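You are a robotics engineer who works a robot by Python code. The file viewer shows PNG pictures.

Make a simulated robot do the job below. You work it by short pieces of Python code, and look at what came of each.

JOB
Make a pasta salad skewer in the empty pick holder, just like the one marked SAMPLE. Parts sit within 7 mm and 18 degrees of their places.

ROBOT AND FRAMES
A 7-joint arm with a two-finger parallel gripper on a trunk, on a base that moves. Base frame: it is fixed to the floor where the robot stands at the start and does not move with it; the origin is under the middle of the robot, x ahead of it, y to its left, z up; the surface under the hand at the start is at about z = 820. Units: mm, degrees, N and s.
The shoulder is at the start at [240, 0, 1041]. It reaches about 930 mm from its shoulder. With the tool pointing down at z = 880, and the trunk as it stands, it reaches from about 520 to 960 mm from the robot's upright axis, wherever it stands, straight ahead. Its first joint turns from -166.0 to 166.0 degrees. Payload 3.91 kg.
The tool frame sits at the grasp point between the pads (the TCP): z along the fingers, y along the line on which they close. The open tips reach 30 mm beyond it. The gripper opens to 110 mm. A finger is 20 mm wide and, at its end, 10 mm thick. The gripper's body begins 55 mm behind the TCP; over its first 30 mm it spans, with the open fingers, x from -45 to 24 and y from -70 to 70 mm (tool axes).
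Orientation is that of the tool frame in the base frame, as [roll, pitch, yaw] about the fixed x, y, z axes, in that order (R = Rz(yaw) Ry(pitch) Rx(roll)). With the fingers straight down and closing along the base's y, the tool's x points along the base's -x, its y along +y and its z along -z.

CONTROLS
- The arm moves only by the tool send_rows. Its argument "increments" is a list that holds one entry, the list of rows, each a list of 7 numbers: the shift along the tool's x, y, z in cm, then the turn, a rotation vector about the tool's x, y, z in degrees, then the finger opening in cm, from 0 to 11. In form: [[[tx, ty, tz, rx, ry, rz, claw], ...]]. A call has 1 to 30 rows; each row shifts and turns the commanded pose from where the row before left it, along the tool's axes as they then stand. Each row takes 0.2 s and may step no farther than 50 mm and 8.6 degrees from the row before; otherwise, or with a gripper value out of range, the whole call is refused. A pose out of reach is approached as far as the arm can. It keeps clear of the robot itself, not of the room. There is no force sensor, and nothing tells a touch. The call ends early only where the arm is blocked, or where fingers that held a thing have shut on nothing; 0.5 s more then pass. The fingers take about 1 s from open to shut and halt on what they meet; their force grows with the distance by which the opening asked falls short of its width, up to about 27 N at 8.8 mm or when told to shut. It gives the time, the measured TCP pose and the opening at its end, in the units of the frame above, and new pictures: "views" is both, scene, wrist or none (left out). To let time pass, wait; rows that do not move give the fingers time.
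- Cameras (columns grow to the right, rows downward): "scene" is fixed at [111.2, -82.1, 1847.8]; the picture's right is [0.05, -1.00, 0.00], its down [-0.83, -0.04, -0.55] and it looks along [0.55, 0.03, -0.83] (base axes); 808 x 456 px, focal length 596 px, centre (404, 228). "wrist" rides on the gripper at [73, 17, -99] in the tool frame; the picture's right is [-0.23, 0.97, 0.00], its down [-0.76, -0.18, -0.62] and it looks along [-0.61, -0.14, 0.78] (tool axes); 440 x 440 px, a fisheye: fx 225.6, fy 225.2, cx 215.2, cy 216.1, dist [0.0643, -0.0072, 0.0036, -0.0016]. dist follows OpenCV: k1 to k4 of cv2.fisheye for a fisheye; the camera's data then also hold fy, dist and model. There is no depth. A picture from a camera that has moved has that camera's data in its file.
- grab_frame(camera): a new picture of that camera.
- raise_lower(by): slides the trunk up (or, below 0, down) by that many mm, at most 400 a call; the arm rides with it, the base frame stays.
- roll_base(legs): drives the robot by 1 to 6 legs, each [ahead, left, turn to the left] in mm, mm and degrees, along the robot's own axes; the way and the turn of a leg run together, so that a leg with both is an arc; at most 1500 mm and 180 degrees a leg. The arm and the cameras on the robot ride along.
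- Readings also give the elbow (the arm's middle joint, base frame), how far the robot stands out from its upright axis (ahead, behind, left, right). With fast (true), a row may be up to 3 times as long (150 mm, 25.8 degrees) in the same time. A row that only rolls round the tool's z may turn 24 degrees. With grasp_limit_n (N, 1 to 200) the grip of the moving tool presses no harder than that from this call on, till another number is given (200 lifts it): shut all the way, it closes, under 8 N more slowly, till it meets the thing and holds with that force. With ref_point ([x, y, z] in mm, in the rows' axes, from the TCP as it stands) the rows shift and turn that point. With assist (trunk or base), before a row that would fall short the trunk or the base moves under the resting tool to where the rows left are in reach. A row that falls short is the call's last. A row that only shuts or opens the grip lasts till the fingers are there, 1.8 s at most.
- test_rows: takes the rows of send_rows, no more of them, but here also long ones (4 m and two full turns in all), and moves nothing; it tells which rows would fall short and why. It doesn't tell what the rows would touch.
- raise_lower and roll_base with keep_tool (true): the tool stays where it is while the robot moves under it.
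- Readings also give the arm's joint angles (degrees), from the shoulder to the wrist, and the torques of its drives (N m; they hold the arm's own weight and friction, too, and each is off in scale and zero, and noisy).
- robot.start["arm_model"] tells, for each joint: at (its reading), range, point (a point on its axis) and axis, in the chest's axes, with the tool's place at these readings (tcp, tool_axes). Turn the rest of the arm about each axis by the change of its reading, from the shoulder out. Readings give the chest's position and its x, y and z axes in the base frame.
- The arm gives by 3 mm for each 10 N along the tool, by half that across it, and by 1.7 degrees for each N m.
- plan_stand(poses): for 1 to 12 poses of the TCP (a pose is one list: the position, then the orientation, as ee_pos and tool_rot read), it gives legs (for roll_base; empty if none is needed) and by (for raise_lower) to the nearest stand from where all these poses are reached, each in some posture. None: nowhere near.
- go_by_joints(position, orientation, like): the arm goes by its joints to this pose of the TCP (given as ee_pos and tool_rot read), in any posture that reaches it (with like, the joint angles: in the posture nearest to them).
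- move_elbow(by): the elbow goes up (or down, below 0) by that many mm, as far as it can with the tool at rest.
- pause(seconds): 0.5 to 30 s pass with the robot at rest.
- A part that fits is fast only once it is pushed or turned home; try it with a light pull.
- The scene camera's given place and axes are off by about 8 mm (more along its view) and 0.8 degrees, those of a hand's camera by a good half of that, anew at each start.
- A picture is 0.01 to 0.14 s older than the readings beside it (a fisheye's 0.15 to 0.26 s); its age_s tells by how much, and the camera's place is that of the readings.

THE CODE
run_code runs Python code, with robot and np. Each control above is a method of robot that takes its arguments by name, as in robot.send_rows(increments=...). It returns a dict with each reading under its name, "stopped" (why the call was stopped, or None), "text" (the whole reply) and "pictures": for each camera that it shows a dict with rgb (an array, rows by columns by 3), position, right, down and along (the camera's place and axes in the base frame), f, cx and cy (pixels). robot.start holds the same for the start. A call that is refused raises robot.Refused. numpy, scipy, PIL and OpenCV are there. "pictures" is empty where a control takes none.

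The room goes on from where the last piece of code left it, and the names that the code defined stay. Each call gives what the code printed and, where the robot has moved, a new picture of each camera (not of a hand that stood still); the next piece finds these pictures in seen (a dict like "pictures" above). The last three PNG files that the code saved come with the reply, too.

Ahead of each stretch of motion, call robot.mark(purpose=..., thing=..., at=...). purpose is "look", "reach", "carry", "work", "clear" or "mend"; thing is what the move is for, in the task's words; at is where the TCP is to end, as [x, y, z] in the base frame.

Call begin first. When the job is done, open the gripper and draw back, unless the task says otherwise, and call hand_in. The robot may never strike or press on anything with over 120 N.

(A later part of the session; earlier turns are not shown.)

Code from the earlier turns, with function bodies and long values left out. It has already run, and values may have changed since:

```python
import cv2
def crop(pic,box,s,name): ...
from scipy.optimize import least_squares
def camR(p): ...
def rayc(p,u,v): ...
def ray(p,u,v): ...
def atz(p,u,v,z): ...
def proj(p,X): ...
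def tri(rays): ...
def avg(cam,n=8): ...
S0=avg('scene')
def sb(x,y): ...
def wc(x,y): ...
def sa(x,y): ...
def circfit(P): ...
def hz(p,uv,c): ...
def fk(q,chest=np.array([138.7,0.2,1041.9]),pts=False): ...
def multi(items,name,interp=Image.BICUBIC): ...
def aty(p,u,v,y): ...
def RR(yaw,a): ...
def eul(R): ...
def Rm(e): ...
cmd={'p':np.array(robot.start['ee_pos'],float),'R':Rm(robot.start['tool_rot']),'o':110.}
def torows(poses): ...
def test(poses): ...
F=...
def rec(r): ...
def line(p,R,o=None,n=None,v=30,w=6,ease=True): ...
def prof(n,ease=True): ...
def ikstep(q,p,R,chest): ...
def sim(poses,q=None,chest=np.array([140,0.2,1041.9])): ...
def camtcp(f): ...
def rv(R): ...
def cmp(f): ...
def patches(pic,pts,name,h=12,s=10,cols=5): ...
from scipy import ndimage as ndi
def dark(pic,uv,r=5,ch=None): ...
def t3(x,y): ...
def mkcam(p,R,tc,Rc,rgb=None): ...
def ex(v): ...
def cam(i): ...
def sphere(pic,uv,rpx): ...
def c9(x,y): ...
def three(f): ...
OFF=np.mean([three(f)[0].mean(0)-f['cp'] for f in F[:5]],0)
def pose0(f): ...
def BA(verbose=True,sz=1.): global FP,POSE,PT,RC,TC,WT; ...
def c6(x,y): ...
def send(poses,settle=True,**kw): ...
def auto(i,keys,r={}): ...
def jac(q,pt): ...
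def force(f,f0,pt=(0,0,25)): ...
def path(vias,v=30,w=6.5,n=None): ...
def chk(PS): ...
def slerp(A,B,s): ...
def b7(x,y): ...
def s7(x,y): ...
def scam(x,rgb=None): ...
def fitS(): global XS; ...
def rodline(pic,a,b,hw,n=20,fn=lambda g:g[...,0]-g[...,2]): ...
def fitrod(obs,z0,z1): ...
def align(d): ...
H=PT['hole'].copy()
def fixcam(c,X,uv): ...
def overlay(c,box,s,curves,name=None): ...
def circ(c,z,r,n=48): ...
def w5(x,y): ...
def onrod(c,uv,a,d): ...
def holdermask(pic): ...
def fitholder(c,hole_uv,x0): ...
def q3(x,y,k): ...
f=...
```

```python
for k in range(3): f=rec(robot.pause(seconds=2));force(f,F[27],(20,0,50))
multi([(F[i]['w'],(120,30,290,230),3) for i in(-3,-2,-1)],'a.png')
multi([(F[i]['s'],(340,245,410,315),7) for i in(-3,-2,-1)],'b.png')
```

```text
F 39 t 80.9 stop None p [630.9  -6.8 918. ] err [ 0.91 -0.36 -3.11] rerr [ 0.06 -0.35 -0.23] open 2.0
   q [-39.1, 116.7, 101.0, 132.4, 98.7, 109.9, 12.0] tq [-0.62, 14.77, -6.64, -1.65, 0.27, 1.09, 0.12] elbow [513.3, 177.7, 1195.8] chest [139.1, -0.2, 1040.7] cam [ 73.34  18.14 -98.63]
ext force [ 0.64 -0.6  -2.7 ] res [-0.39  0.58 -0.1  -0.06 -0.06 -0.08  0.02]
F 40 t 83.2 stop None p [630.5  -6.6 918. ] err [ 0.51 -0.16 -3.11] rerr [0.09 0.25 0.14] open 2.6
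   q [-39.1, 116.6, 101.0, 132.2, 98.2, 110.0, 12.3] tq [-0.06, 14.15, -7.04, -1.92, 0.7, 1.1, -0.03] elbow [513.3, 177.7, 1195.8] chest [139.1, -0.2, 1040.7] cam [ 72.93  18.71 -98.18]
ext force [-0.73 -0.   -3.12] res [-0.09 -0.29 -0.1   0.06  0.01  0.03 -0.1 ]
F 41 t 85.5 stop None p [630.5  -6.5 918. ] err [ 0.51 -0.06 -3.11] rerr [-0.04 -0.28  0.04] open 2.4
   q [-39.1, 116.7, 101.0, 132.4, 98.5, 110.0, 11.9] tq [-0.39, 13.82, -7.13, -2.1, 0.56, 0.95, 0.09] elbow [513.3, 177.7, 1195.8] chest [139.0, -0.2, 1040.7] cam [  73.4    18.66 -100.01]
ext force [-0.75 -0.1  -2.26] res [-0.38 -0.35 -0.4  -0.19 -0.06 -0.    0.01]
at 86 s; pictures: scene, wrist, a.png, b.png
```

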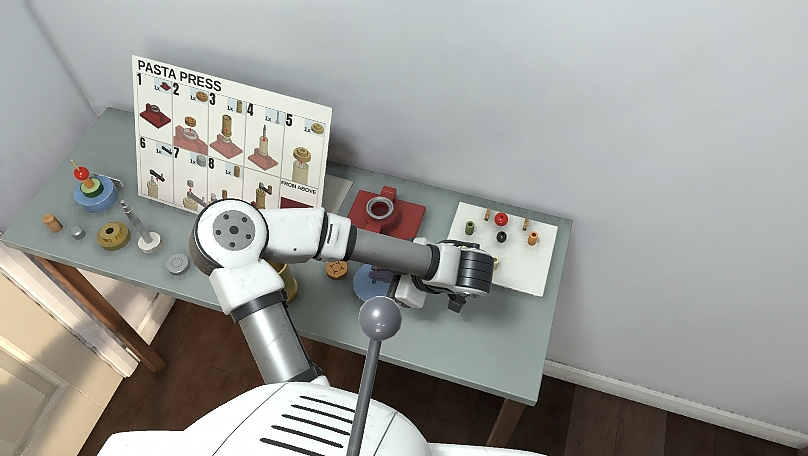

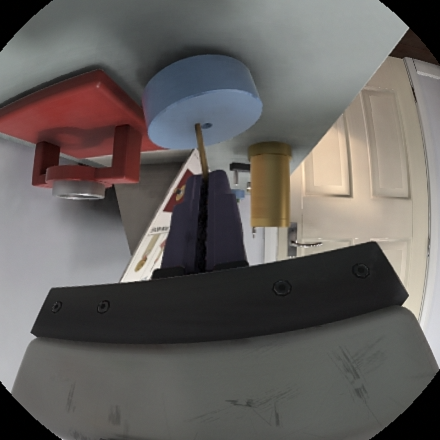

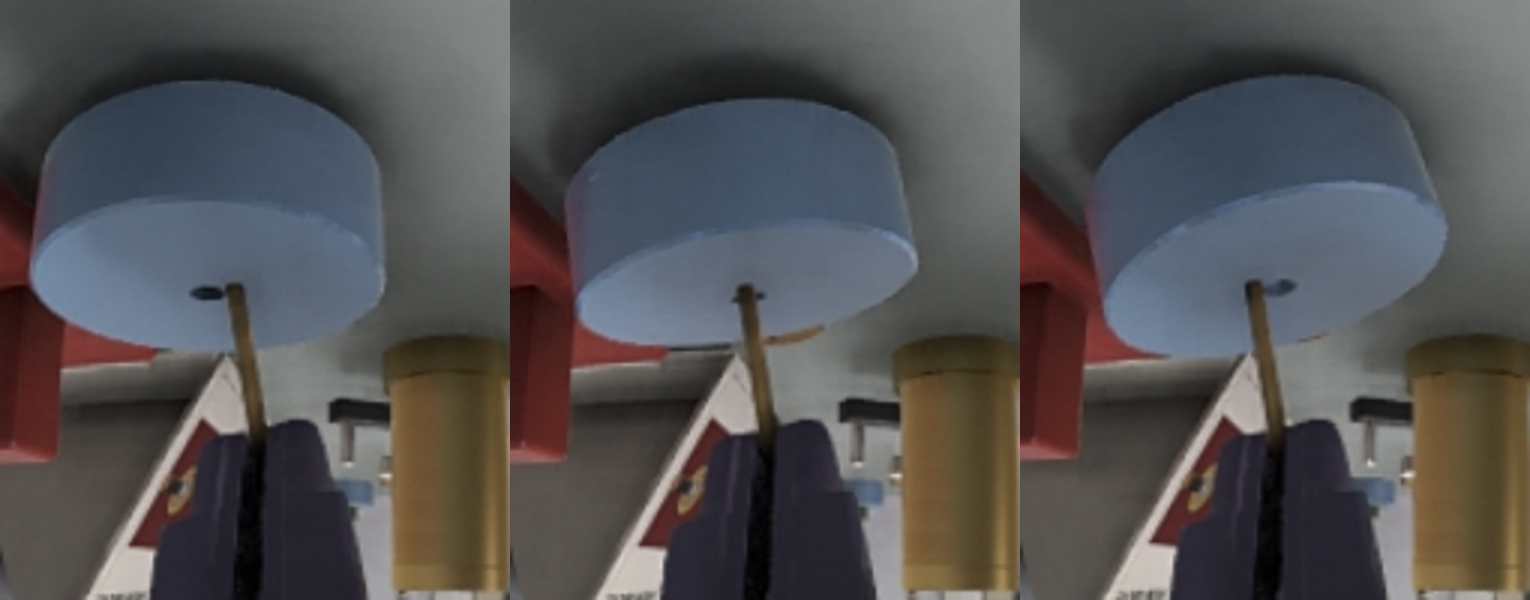

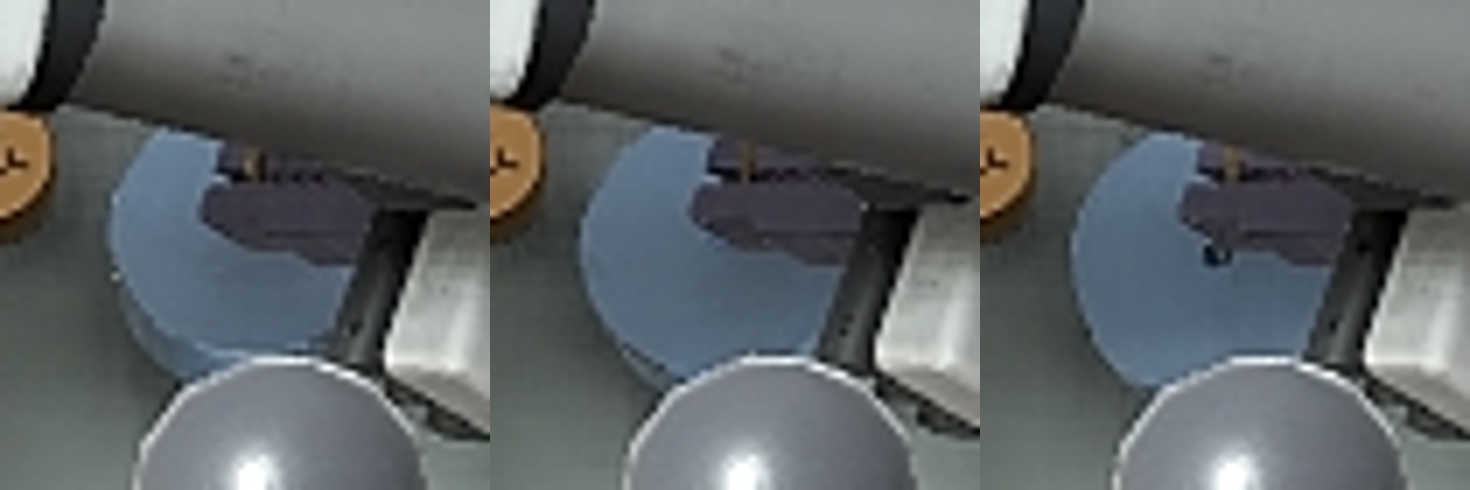

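```python
for k in range(3): f=rec(robot.pause(seconds=3.5));force(f,F[27],(20,0,50))
multi([(F[i]['w'],(120,30,290,230),3) for i in(-3,-2,-1)],'a.png')
multi([(F[i]['s'],(340,245,410,315),7) for i in(-3,-2,-1)],'b.png')
```

```text
F 42 t 90.7 stop None p [631.4  -6.  918.1] err [ 1.41  0.44 -3.01] rerr [-0.03 -0.21 -0.08] open 2.9
   q [-39.3, 116.7, 101.0, 132.5, 98.6, 109.8, 12.0] tq [-0.37, 14.24, -7.02, -1.82, 0.49, 1.03, 0.13] elbow [514.6, 177.3, 1194.7] chest [139.0, -0.2, 1040.7] cam [ 73.34  18.39 -98.83]
ext force [-0.07 -0.07 -2.79] res [-0.36 -0.01 -0.23 -0.05 -0.02 -0.03  0.04]
F 43 t 94.5 stop None p [629.3  -6.5 918.8] err [-0.69 -0.06 -2.31] rerr [-0.04 -0.28 -0.06] open 2.7
   q [-39.2, 116.7, 100.9, 132.5, 98.6, 109.9, 12.0] tq [-0.23, 13.29, -6.16, -1.72, 0.3, 0.58, 0.09] elbow [508.9, 176.3, 1196.3] chest [138.9, -0.2, 1040.7] cam [ 73.48  17.1  -99.32]
ext force [-0.5  -0.39  0.37] res [-0.1  -0.03 -0.12 -0.11 -0.04 -0.01 -0.  ]
F 44 t 98.0 stop None p [629.3  -6.5 918.8] err [-0.69 -0.06 -2.31] rerr [-0.04 -0.28 -0.06] open 2.7
   q [-39.2, 116.7, 100.9, 132.5, 98.6, 109.9, 12.0] tq [-0.15, 13.06, -6.35, -1.51, 0.31, 0.53, 0.09] elbow [515.8, 177.7, 1194.0] chest [138.9, -0.2, 1040.7] cam [ 73.48  17.1  -99.32]
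ext force [-0.22  0.09  0.25] res [-0.21 -0.21 -0.17  0.02  0.01  0.01 -0.01]
at 98 s; pictures: scene, wrist, a.png, b.png
```

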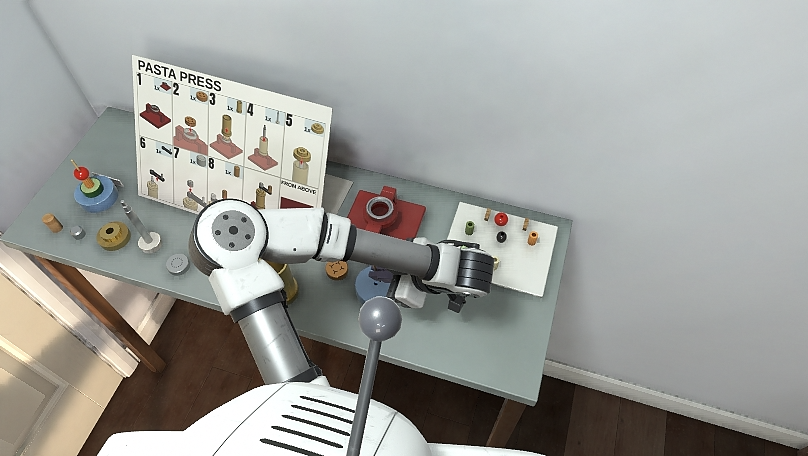

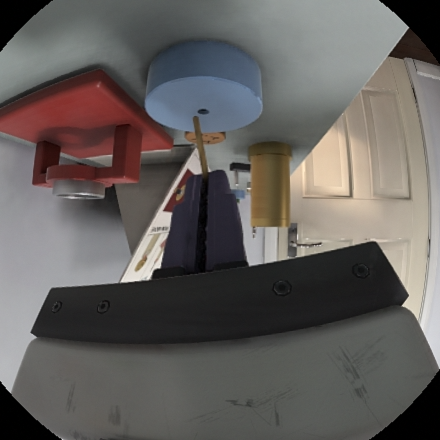

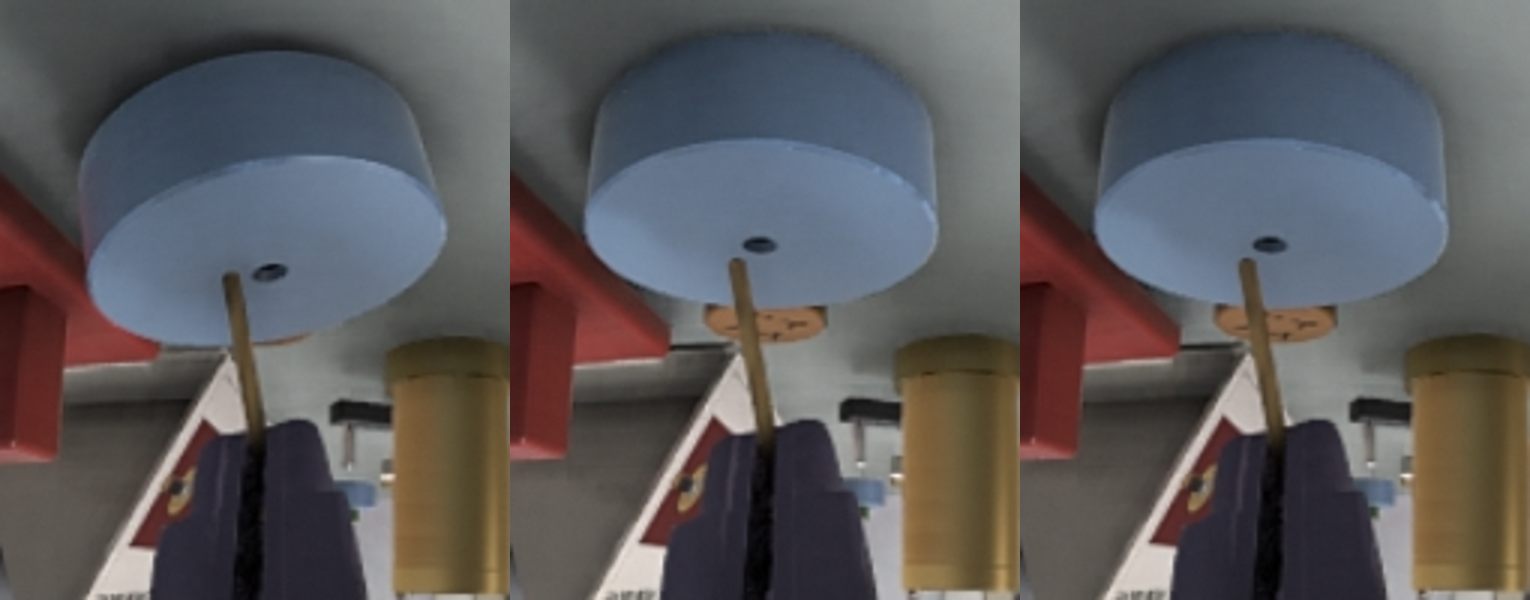

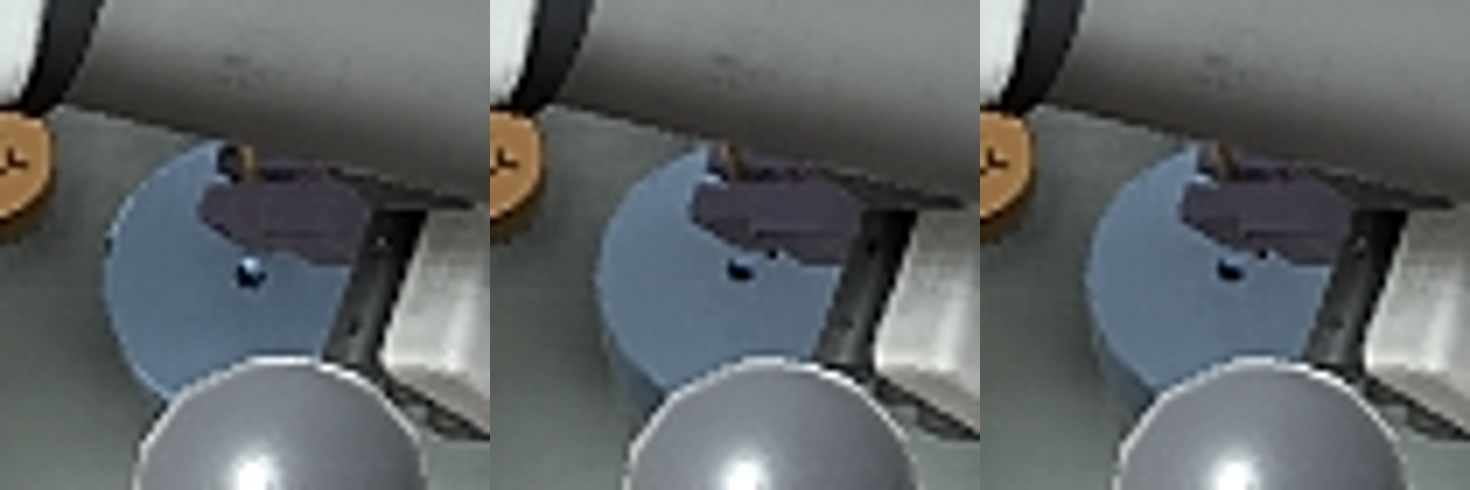

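```python
cw=cam(-1);cs=scam(XS,F[-1]['s']['rgb']);p,R=pose0(F[-1])
hu=dark(cw,q3(1269,244,2),9);Hn=atz(cw,*hu,848.3);print(hu,Hn,fitholder(cw,hu,[642,10,848,0,0]))
def toolplane(c,uv,p,R,y=0):
    o,r_=ray(c,*uv);o=R.T@(o-p);r_=R.T@r_;return o+r_*(y-o[1])/r_[1]
print(tri([ray(cw,*q3(1246,260,2)),ray(cs,379.8,281)]))
multi([(F[-1]['w'],(170,95,240,190),9),(F[-1]['s'],(355,255,400,300),18)],'a.png')
```

```text
[202.5  111.09] [644.48  12.44 848.3 ] (array([645.06,  13.84, 847.2 ,   0.36,  -0.01]), np.float64(0.5979773843021041))
(array([645.66,   4.81, 855.3 ]), [np.float64(0.2), np.float64(0.2)])
at 98 s; pictures: a.png
```

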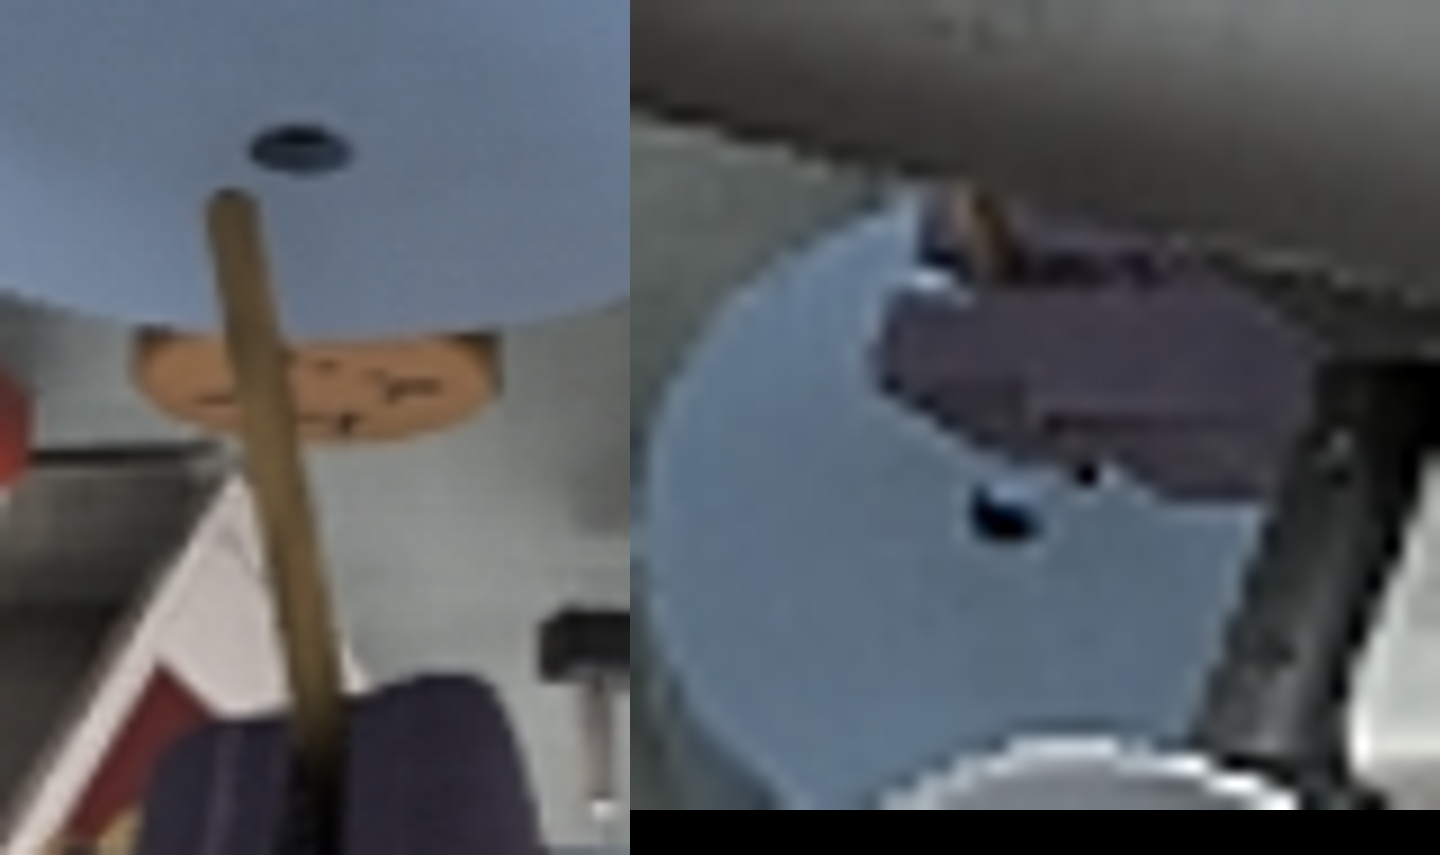

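```python
def w9(x,y):return (170+(x+.5)/9-.5,95+(y+.5)/9-.5)
def s18(x,y):return (355+(x-630+.5)/18-.5,255+(y+.5)/18-.5)
Uw=np.r_[rodline(cw,w9(234,215),w9(248,305),6,8),rodline(cw,w9(278,490),w9(312,660),5.5,10)];tipuv=w9(231,189)
Us=np.array([s18(1087,470),s18(984,215),s18(1004,260)])
a,b=fitrod([(cs,Us),(cw,Uw)],855,955);d=(b-a)/np.linalg.norm(b-a);a=onrod(cw,tipuv,a,d)[1];print(a,d,R.T@(a-p),R.T@d)
tipT=R.T@(a-p);dT=R.T@d
ang=np.degrees(np.arctan2(-dT[0],-dT[2]));print(ang)
print(atz(cs,*s18(1005,508),848.3))
for yaw in(-105,-112):
    R2=RR(yaw,-ang);p2=Hn+[0,0,10]-R2@tipT-OFF;print(p2-cmd['p']);PS=line(p2,R2,n=5);sim(PS[-1:]);test(PS+[(p2-[0,0,35],R2,0)])
```

```text
rms 0.11270974197383031
[645.77   4.4  855.11] [-0.19  0.07  0.98] [39.56  0.   53.87] [-0.77  0.   -0.64]
49.99811715281752
[645.14  13.57 848.3 ]
[11.09  4.11  3.53]
[-37. 116. 102. 126.  93. 112.  23.] 0.0 elbow [ 520.  170. 1195.] wrist [ 600. -154. 1056.]
every row is in reach
[9.26 4.72 3.53]
[-39. 117. 101. 129.  97. 110.  27.] 0.0 elbow [ 512.  177. 1201.] wrist [ 580. -147. 1056.]
every row is in reach
at 98 s; pictures: scene, wrist
```

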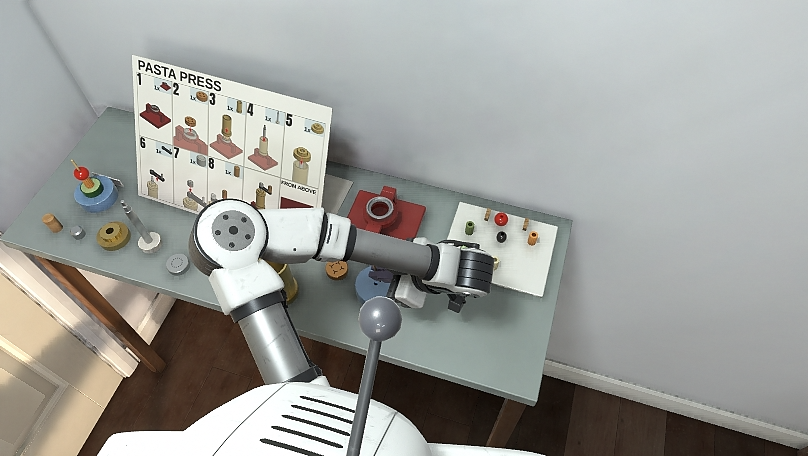

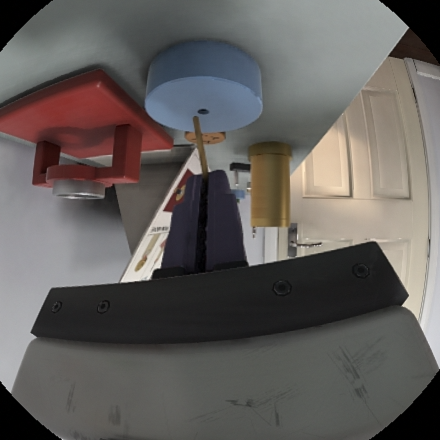

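```python
Hn=np.array([644.8,13.3,848.3]);R2=RR(-105,-ang);p2=Hn+[0,0,10]-R2@tipT-OFF
robot.mark(purpose='mend',thing='pick',at=[float(v) for v in p2-[0,0,32]])
f=send(line(p2,R2,n=4));cmp(f)
multi([(F[-1]['w'],(170,95,240,190),9),(F[-1]['s'],(355,240,400,295),18)],'a.png')
```

```text
F 45 t 99.6 stop None p [641.1  -2.3 923. ] err [-0.31 -0.83 -1.64] rerr [ 0.05 -0.21 -0.33] open 2.7
   q [-37.2, 116.5, 102.2, 125.8, 93.1, 112.2, 22.6] tq [-0.21, 14.37, -6.63, -1.7, 0.26, 0.58, 0.07] elbow [521.9, 170.5, 1195.4] chest [138.9, -0.2, 1040.7] cam [ 73.81  17.71 -98.03]
ee [-0.31 -0.83 -1.64] [ 0.05 -0.21 -0.33] cam [-1.08 -0.35 -2.83] [ 0.11 -0.12 -0.26] fk [-0.77 -1.33 -1.14] [ 0.18 -0.23 -0.31]
at 100 s; pictures: scene, wrist, a.png
```

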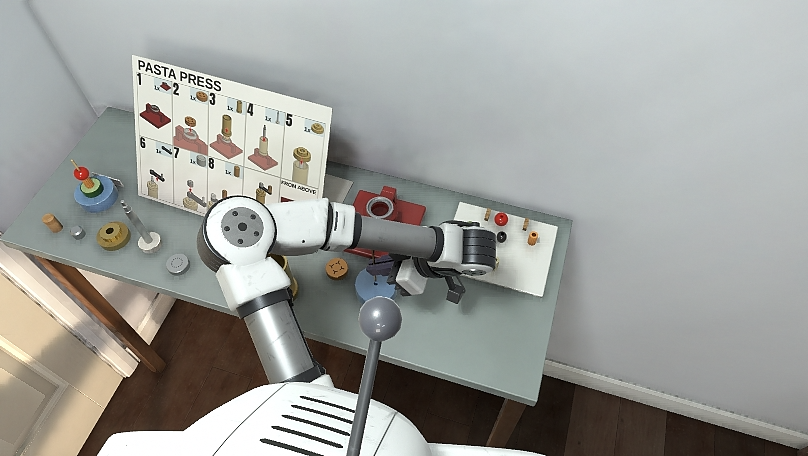

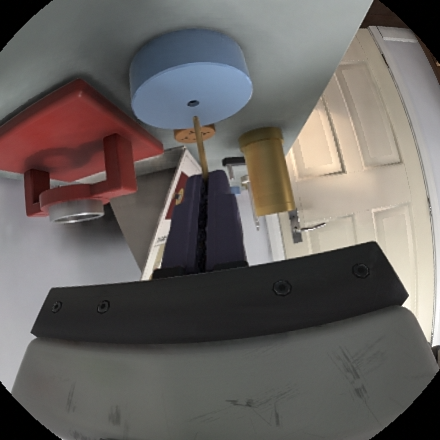

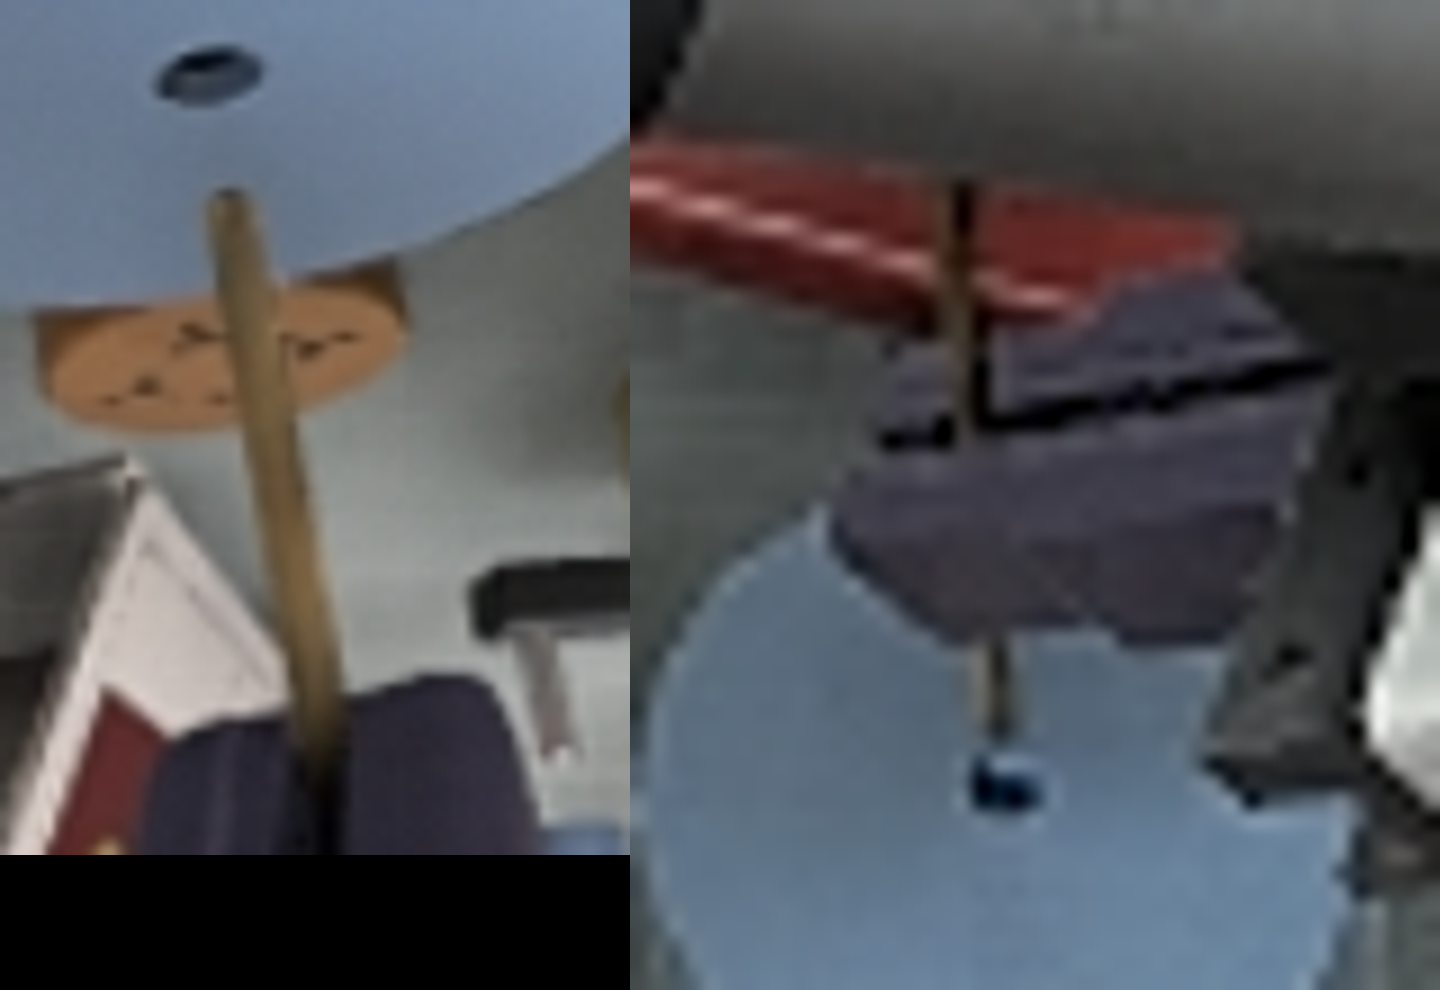

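```python
def edgefit(c,C0,angs):
    g=c['rgb'].astype(float);g=g[...,2]-g[...,1];P=[]
    for t in np.radians(angs):
        rs=np.arange(32,48,.1);X=np.c_[C0[0]+rs*np.cos(t),C0[1]+rs*np.sin(t),rs*0+848.3];u=proj(c,X);I=ndi.map_coordinates(g,[u[:,1],u[:,0]],order=1)
        j=np.argmax(I<(I[:20].mean()+I[-20:].mean())/2);P.append(X[j,:2])
    P=np.array(P);s=least_squares(lambda x:np.linalg.norm(P-x,axis=1)-40,C0[:2],loss='soft_l1',f_scale=.3);return s.x,s.fun.std()
e0=edgefit(scam(XS,S0['rgb']),H,np.arange(40,105,2));cs=scam(XS,F[-1]['s']['rgb']);e1=edgefit(cs,Hn,np.arange(40,105,2));print(e0,e1,H[:2]+e1[0]-e0[0])
hu=w9(210,75);cw=cam(-1);print(atz(cw,*hu,848.3))
Hn=np.r_[H[:2]+e1[0]-e0[0],848.3];cw=fixcam(cw,Hn,hu)
Us=np.r_[rodline(cs,(374.6,276.5),(374.9,280),3,5),rodline(cs,(373.2,259.5),(373.4,262),3,3)];print(Us)
a,b=fitrod([(cs,Us),(cw,Uw)],858,958);d=(b-a)/np.linalg.norm(b-a);a=onrod(cw,tipuv,a,d)[1];print(a,b,Hn)
```

```text
(array([644.85,  17.32]), np.float64(0.13782221588610066)) (array([644.2 ,  13.08]), np.float64(0.21042525978068055)) [644.7   13.09]
[644.83  13.14 848.3 ]
[[374.52 276.51]
 [374.6  277.38]
 [374.71 278.25]
 [374.83 279.12]
 [374.9  280.  ]
 [373.01 259.51]
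 [373.09 260.77]
 [373.29 262.01]]
rms 0.10195221100958081
[645.38  13.97 857.45] [644.34  12.78 958.  ] [644.7   13.09 848.3 ]
at 100 s; pictures: none, as the robot has not moved
```

```python
p,R=pose0(F[-1]);dR=align(d);pn=Hn+[0,0,4]+dR@(p-a);p0=cmd['p']+pn-p;R2=dR@cmd['R'];Ff=F[-1]
f=send([(p0+[0,0,z],R2,0) for z in(2,-1,-3.5,-6,-9,-12)]);cmp(f);force(f,Ff,tipT)
multi([(F[-1]['w'],(170,95,240,190),9),(F[-1]['s'],(355,240,400,295),18)],'a.png')
```

```text
F 46 t 101.6 stop None p [641.2  -1.8 906. ] err [-0.2  -0.23 -1.72] rerr [ 0.22  0.   -0.07] open 2.7
   q [-36.7, 114.9, 104.1, 125.4, 94.1, 111.2, 22.1] tq [-0.21, 14.51, -6.99, -1.83, 0.5, 0.54, 0.06] elbow [523.4, 171.3, 1184.5] chest [138.9, -0.2, 1040.7] cam [ 73.62  17.24 -97.53]
ee [-0.2  -0.23 -1.72] [ 0.22  0.   -0.07] cam [-0.16  0.48 -3.2 ] [ 0.19 -0.01 -0.12] fk [-0.01 -0.16 -1.37] [ 0.24  0.05 -0.03]
ext force [-0.72  0.34 -0.4 ] res [-0.15 -0.07 -0.09  0.1   0.04 -0.    0.02]
at 102 s; pictures: scene, wrist, a.png
```

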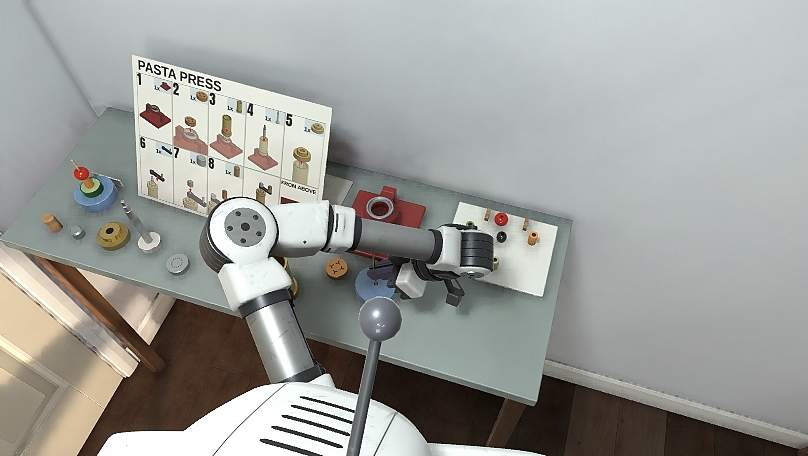

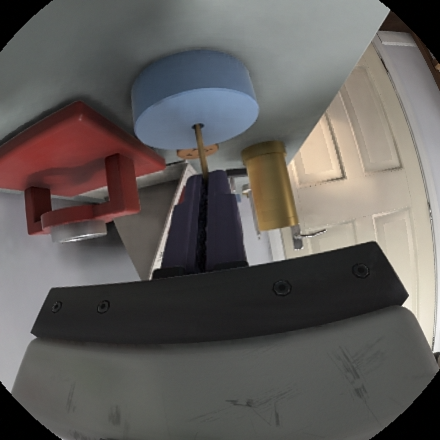

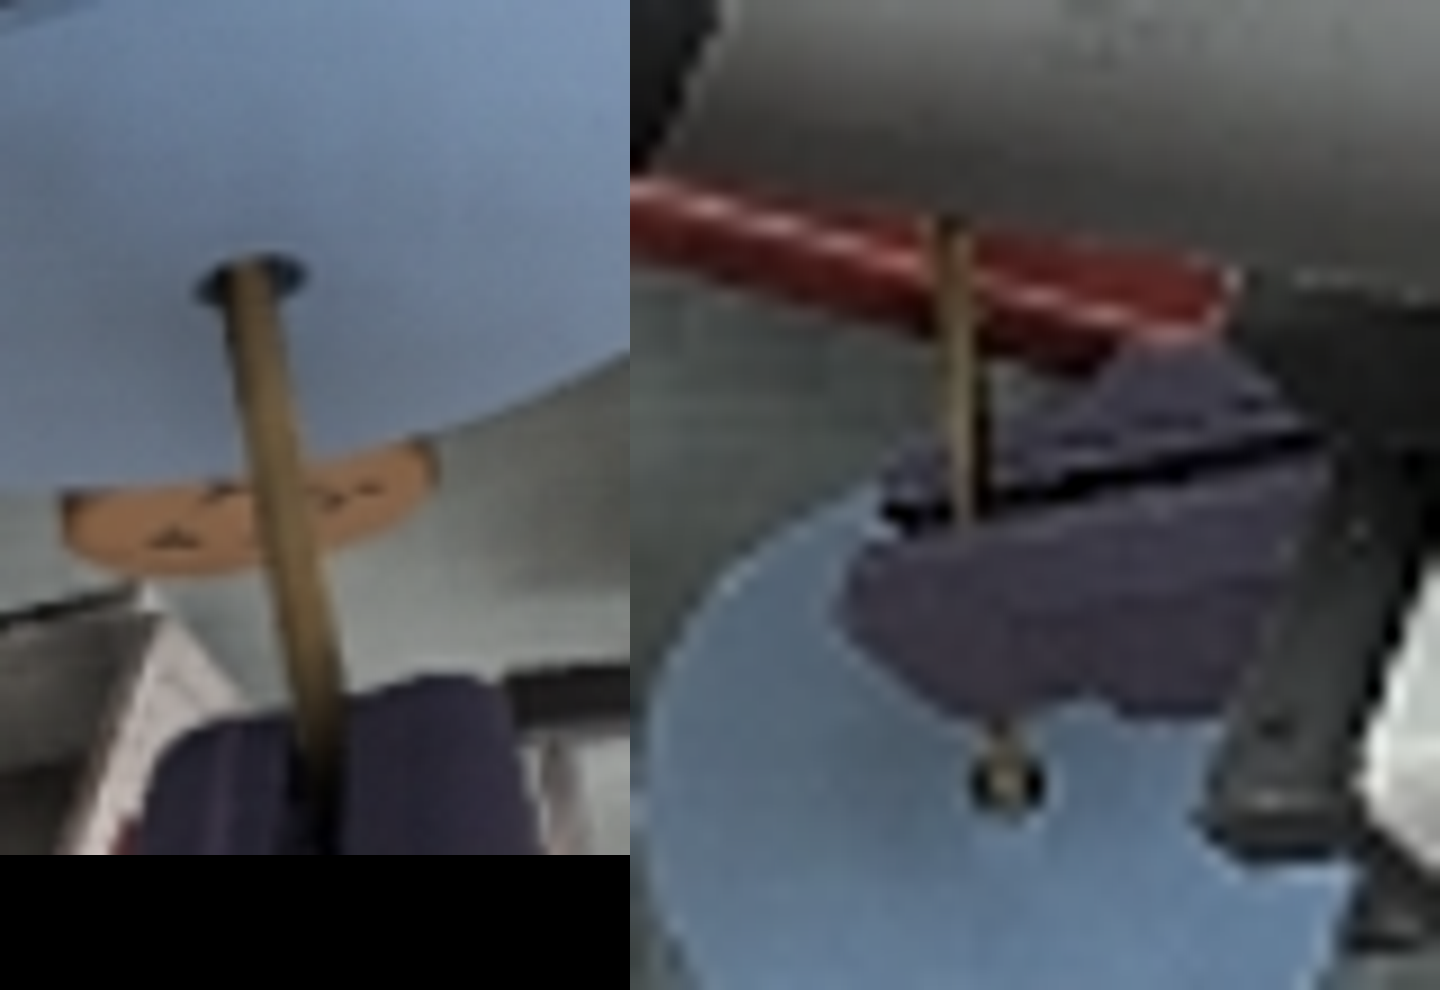

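```python
p0=cmd['p'].copy()
f=send([(p0+[0,0,z],R2,0) for z in(-2,-5.5,-9,-12,-13.5,-14.5)]);cmp(f);force(f,Ff,tipT)
multi([(F[-1]['w'],(170,95,240,190),9),(F[-1]['s'],(355,240,400,295),18)],'a.png')
```

```text
F 47 t 103.6 stop None p [640.9  -2.  891.8] err [-0.5  -0.43 -1.42] rerr [ 0.08 -0.1  -0.12] open 2.7
   q [-35.9, 113.6, 105.9, 125.5, 95.5, 110.6, 20.8] tq [-0.25, 14.49, -6.57, -1.18, 0.23, 0.58, 0.09] elbow [527.4, 169.3, 1176.6] chest [138.9, -0.2, 1040.7] cam [ 73.52  17.27 -97.44]
ee [-0.5  -0.43 -1.42] [ 0.08 -0.1  -0.12] cam [-0.34  0.38 -2.83] [ 0.06 -0.14 -0.22] fk [-0.59 -0.82 -1.43] [ 0.14 -0.09 -0.09]
ext force [ 0.59  0.16 -0.13] res [-0.1   0.2   0.07  0.35  0.11 -0.01 -0.  ]
at 104 s; pictures: scene, wrist, a.png
```

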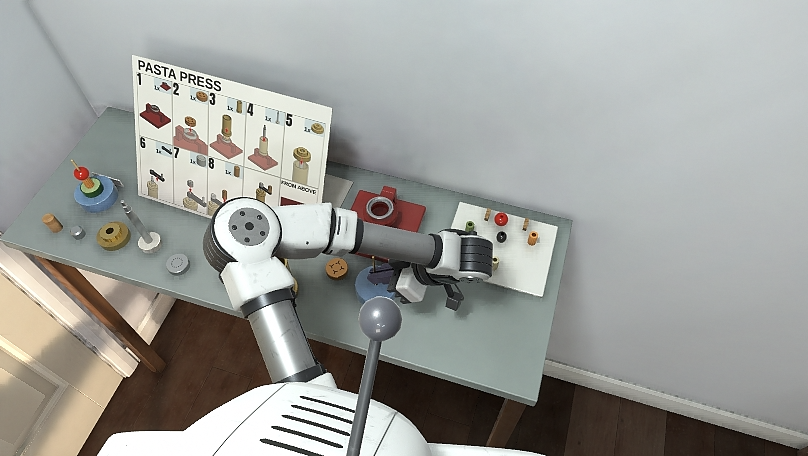

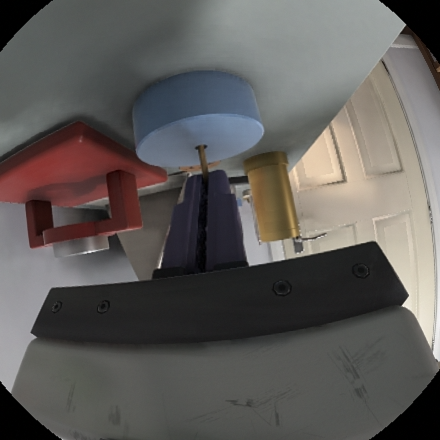

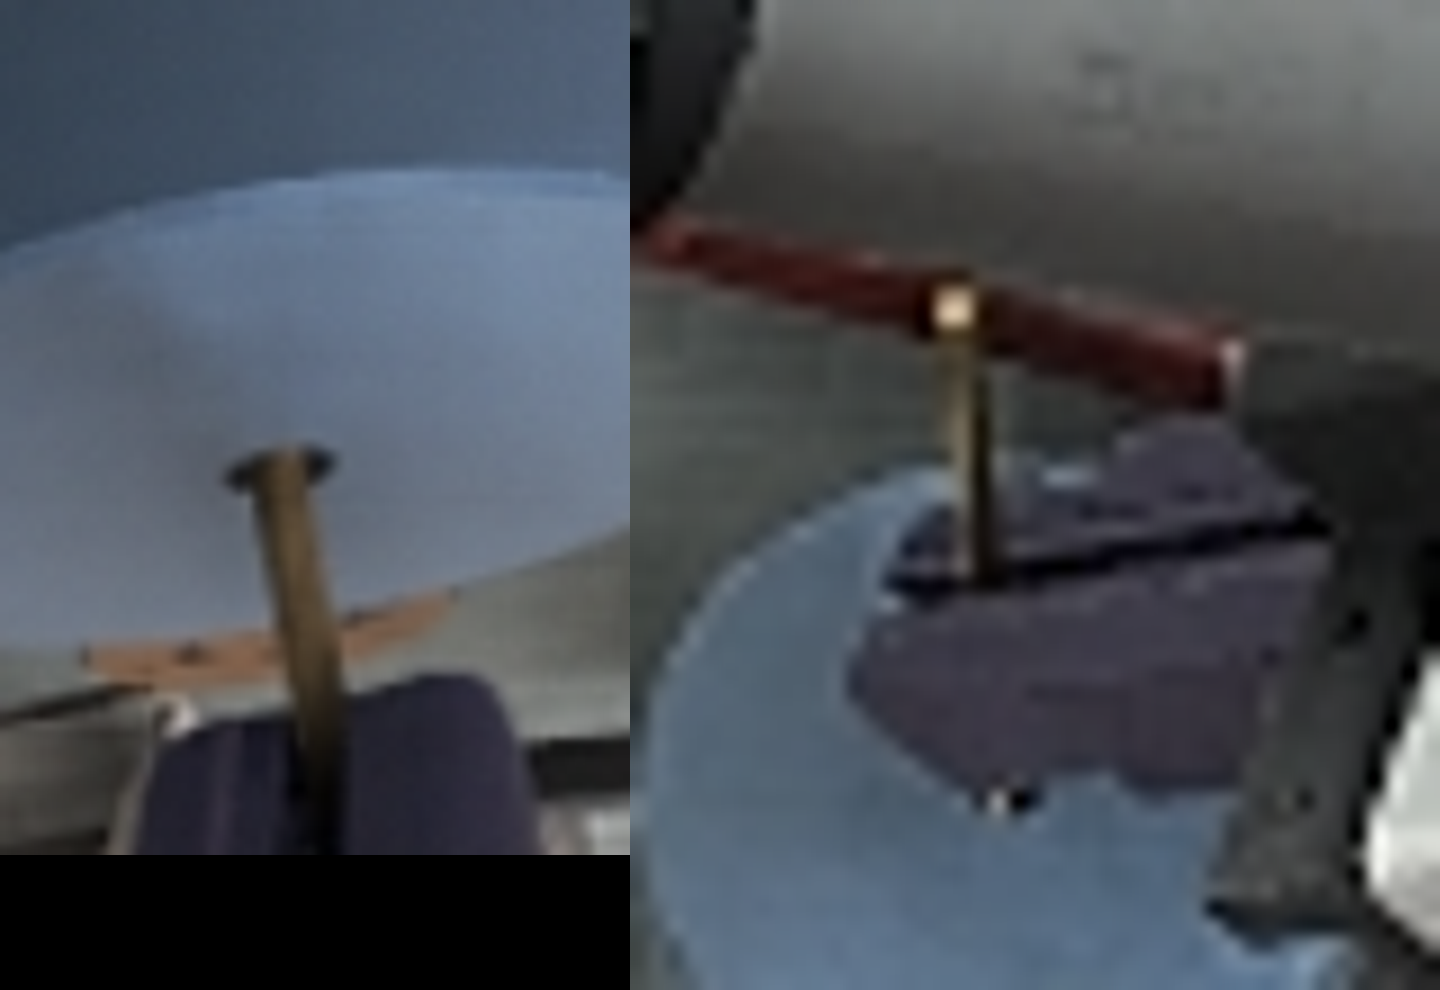

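```python
f=send(line(cmd['p']+[0,0,-1.5],R2,n=2));cmp(f);force(f,Ff,tipT)
multi([(F[-1]['w'],(170,95,240,190),9),(F[-1]['s'],(355,240,400,295),18)],'a.png')
```

```text
F 48 t 104.6 stop None p [640.8  -2.3 891.6] err [-0.6  -0.73 -0.12] rerr [ 0.26 -0.21 -0.09] open 2.7
   q [-35.7, 113.6, 106.1, 125.5, 95.6, 110.7, 20.6] tq [-0.02, 12.79, -5.5, -0.99, -0.07, -0.31, 0.11] elbow [528.7, 167.5, 1175.7] chest [138.6, -0.2, 1040.8] cam [ 72.93  17.57 -98.66]
ee [-0.6  -0.73 -0.12] [ 0.26 -0.21 -0.09] cam [-0.98 -0.31 -0.07] [ 0.33 -0.3  -0.14] fk [-0.61 -1.04 -0.34] [ 0.35 -0.22 -0.1 ]
ext force [0.45 0.35 5.09] res [ 0.05  0.25  0.14  0.18  0.06 -0.02  0.03]
at 105 s; pictures: scene, wrist, a.png
```

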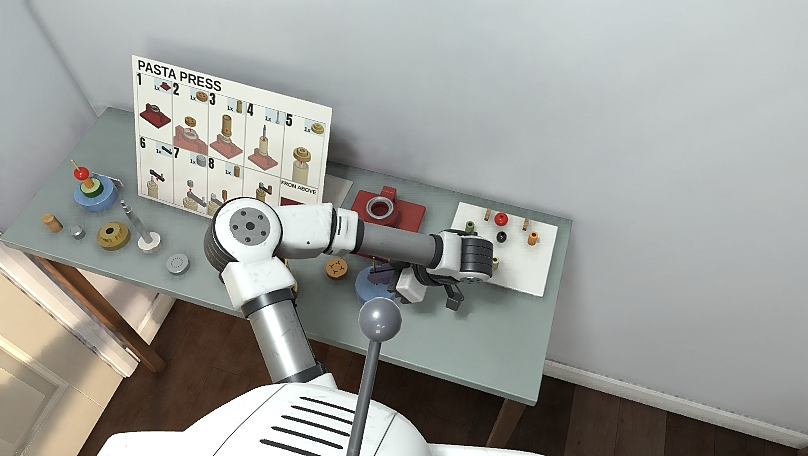

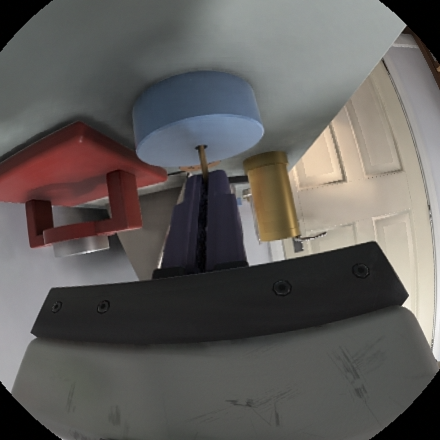

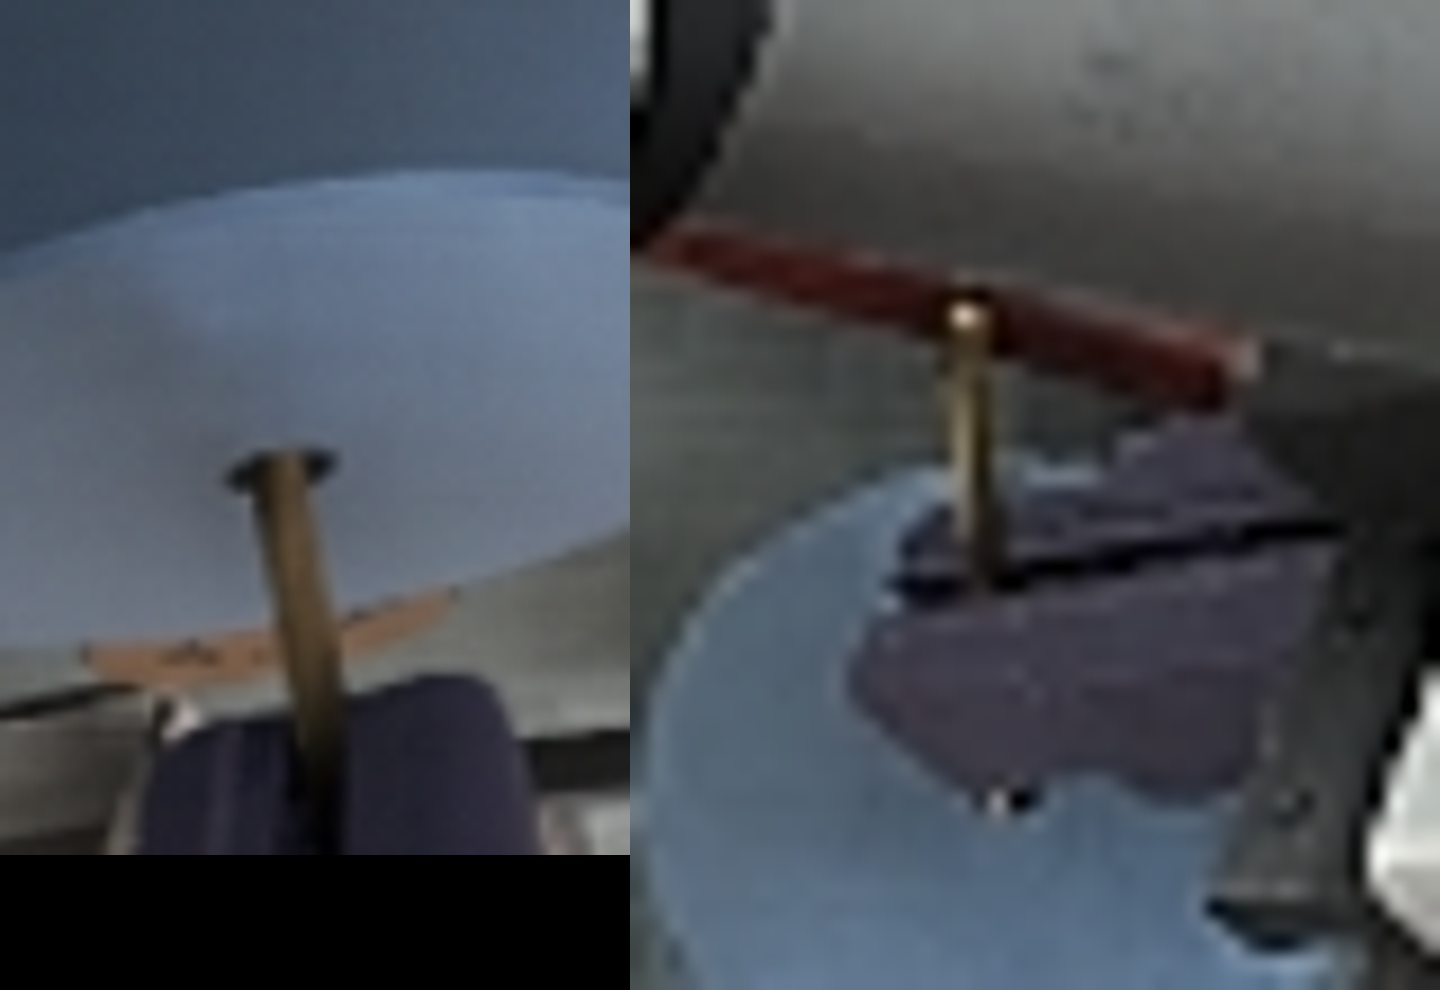

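```python
def handpts(o):
    def box(x0,x1,y0,y1,z0,z1,s=5):
        g=np.array(np.meshgrid(*[np.linspace(a,b,int(abs(b-a)/s)+2) for a,b in((x0,x1),(y0,y1),(z0,z1))])).reshape(3,-1).T;return g
    return np.r_[box(-10,10,o/2,o/2+10,5,31,2.5),box(-10,10,-o/2-10,-o/2,5,31,2.5),box(-10,10,o/2,o/2+17,-55,5),box(-10,10,-o/2-17,-o/2,-55,5),box(-45,24,-72,72,-120,-55,8),box(-50,50,-50,50,-260,-120,14),box(55,98,-5,42,-125,-80,8)]
CYL=dict(pick=(Hn[0],Hn[1],2,946),holder=(Hn[0],Hn[1],40,848.3),yel=(*PT['yel'][:2],9,856),grn=(*PT['grn'][:2],9,856),org=(*PT['org'][:2],9,856),cuc=(*PT['cuc'][:2],20,843),tom=(*PT['tomc'][:2],13.7,854),olive=(767,-229.5,10,852),tube=(660,185,32,935),ring=(775,-8,35,900),post=(722,8,20,885),poster=(770,135,25,1130))
def clear(PS,skip=()):
    m={}
    for q,Q,o in PS:
        X=q+OFF+handpts(o)@Q.T
        for k,(x,y,r_,z) in CYL.items():
            if k in skip:continue
            dr=np.hypot(X[:,0]-x,X[:,1]-y)-r_;dz=X[:,2]-z;dd=np.where((dr>0)&(dz>0),np.hypot(dr,dz),np.maximum(dr,dz));m[k]=min(m.get(k,1e9),dd.min())
        m['wall']=min(m.get('wall',1e9),((np.array([825,-381])-X[:,:2])@[.968,-.25]).min());m['z']=min(m.get('z',1e9),X[:,2].min())
    print({k:round(float(v)) for k,v in m.items()})
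GT=np.array([0,0,23.])
Rc=RR(-58,30);Cc=np.r_[PT['cuc'][:2],0]+[0,0,835]
GTc=np.array([-4,0,26.]);pc=Cc-Rc@GTc-OFF
p0=cmd['p'].copy();hb=np.array([np.cos(np.radians(-105)),np.sin(np.radians(-105)),0])
robot.mark(purpose='clear',thing='pick',at=[float(v) for v in p0+hb*45+[0,0,20]])
f=send([(p0,R2,52)]+[(p0+hb*s+[0,0,z],R2,52) for s,z in((6,3),(19,9),(34,15),(45,20))])
multi([(F[-1]['w'],(140,70,270,280),5),(F[-1]['s'],(350,240,400,300),16)],'a.png')
pre=pc+[-8,12,45]
PS=path([((cmd['p']+pre)/2+[-12,-12,18],slerp(cmd['R'],Rc,.55),52),(pre,Rc,52)]);chk(PS);clear(PS);clear([(pc,Rc,52)]);test(PS+[(pc,Rc,52)])
```

```text
F 49 t 107.2 stop None p [628.9 -46.5 909.5] err [-0.86 -1.46 -2.22] rerr [ 0.24 -0.27  0.03] open 51.8
   q [-29.6, 114.1, 103.3, 123.7, 89.7, 113.9, 16.9] tq [-0.13, 14.09, -6.69, -1.67, 0.2, 0.61, 0.1] elbow [547.5, 135.0, 1176.9] chest [138.9, -0.2, 1040.7] cam [ 72.75  16.1  -99.11]
16 max step 12.144406407215909 6.353547065552468
{'pick': 41, 'holder': 38, 'yel': 33, 'grn': 36, 'org': 120, 'cuc': 32, 'tom': 90, 'olive': 77, 'tube': 173, 'ring': 36, 'post': 44, 'poster': 126, 'wall': 123, 'z': 873}
{'pick': 65, 'holder': 86, 'yel': 7, 'grn': 11, 'org': 103, 'cuc': 6, 'tom': 71, 'olive': 57, 'tube': 179, 'ring': 22, 'post': 47, 'poster': 129, 'wall': 112, 'z': 828}
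every row is in reach
at 107 s; pictures: scene, wrist, a.png
```

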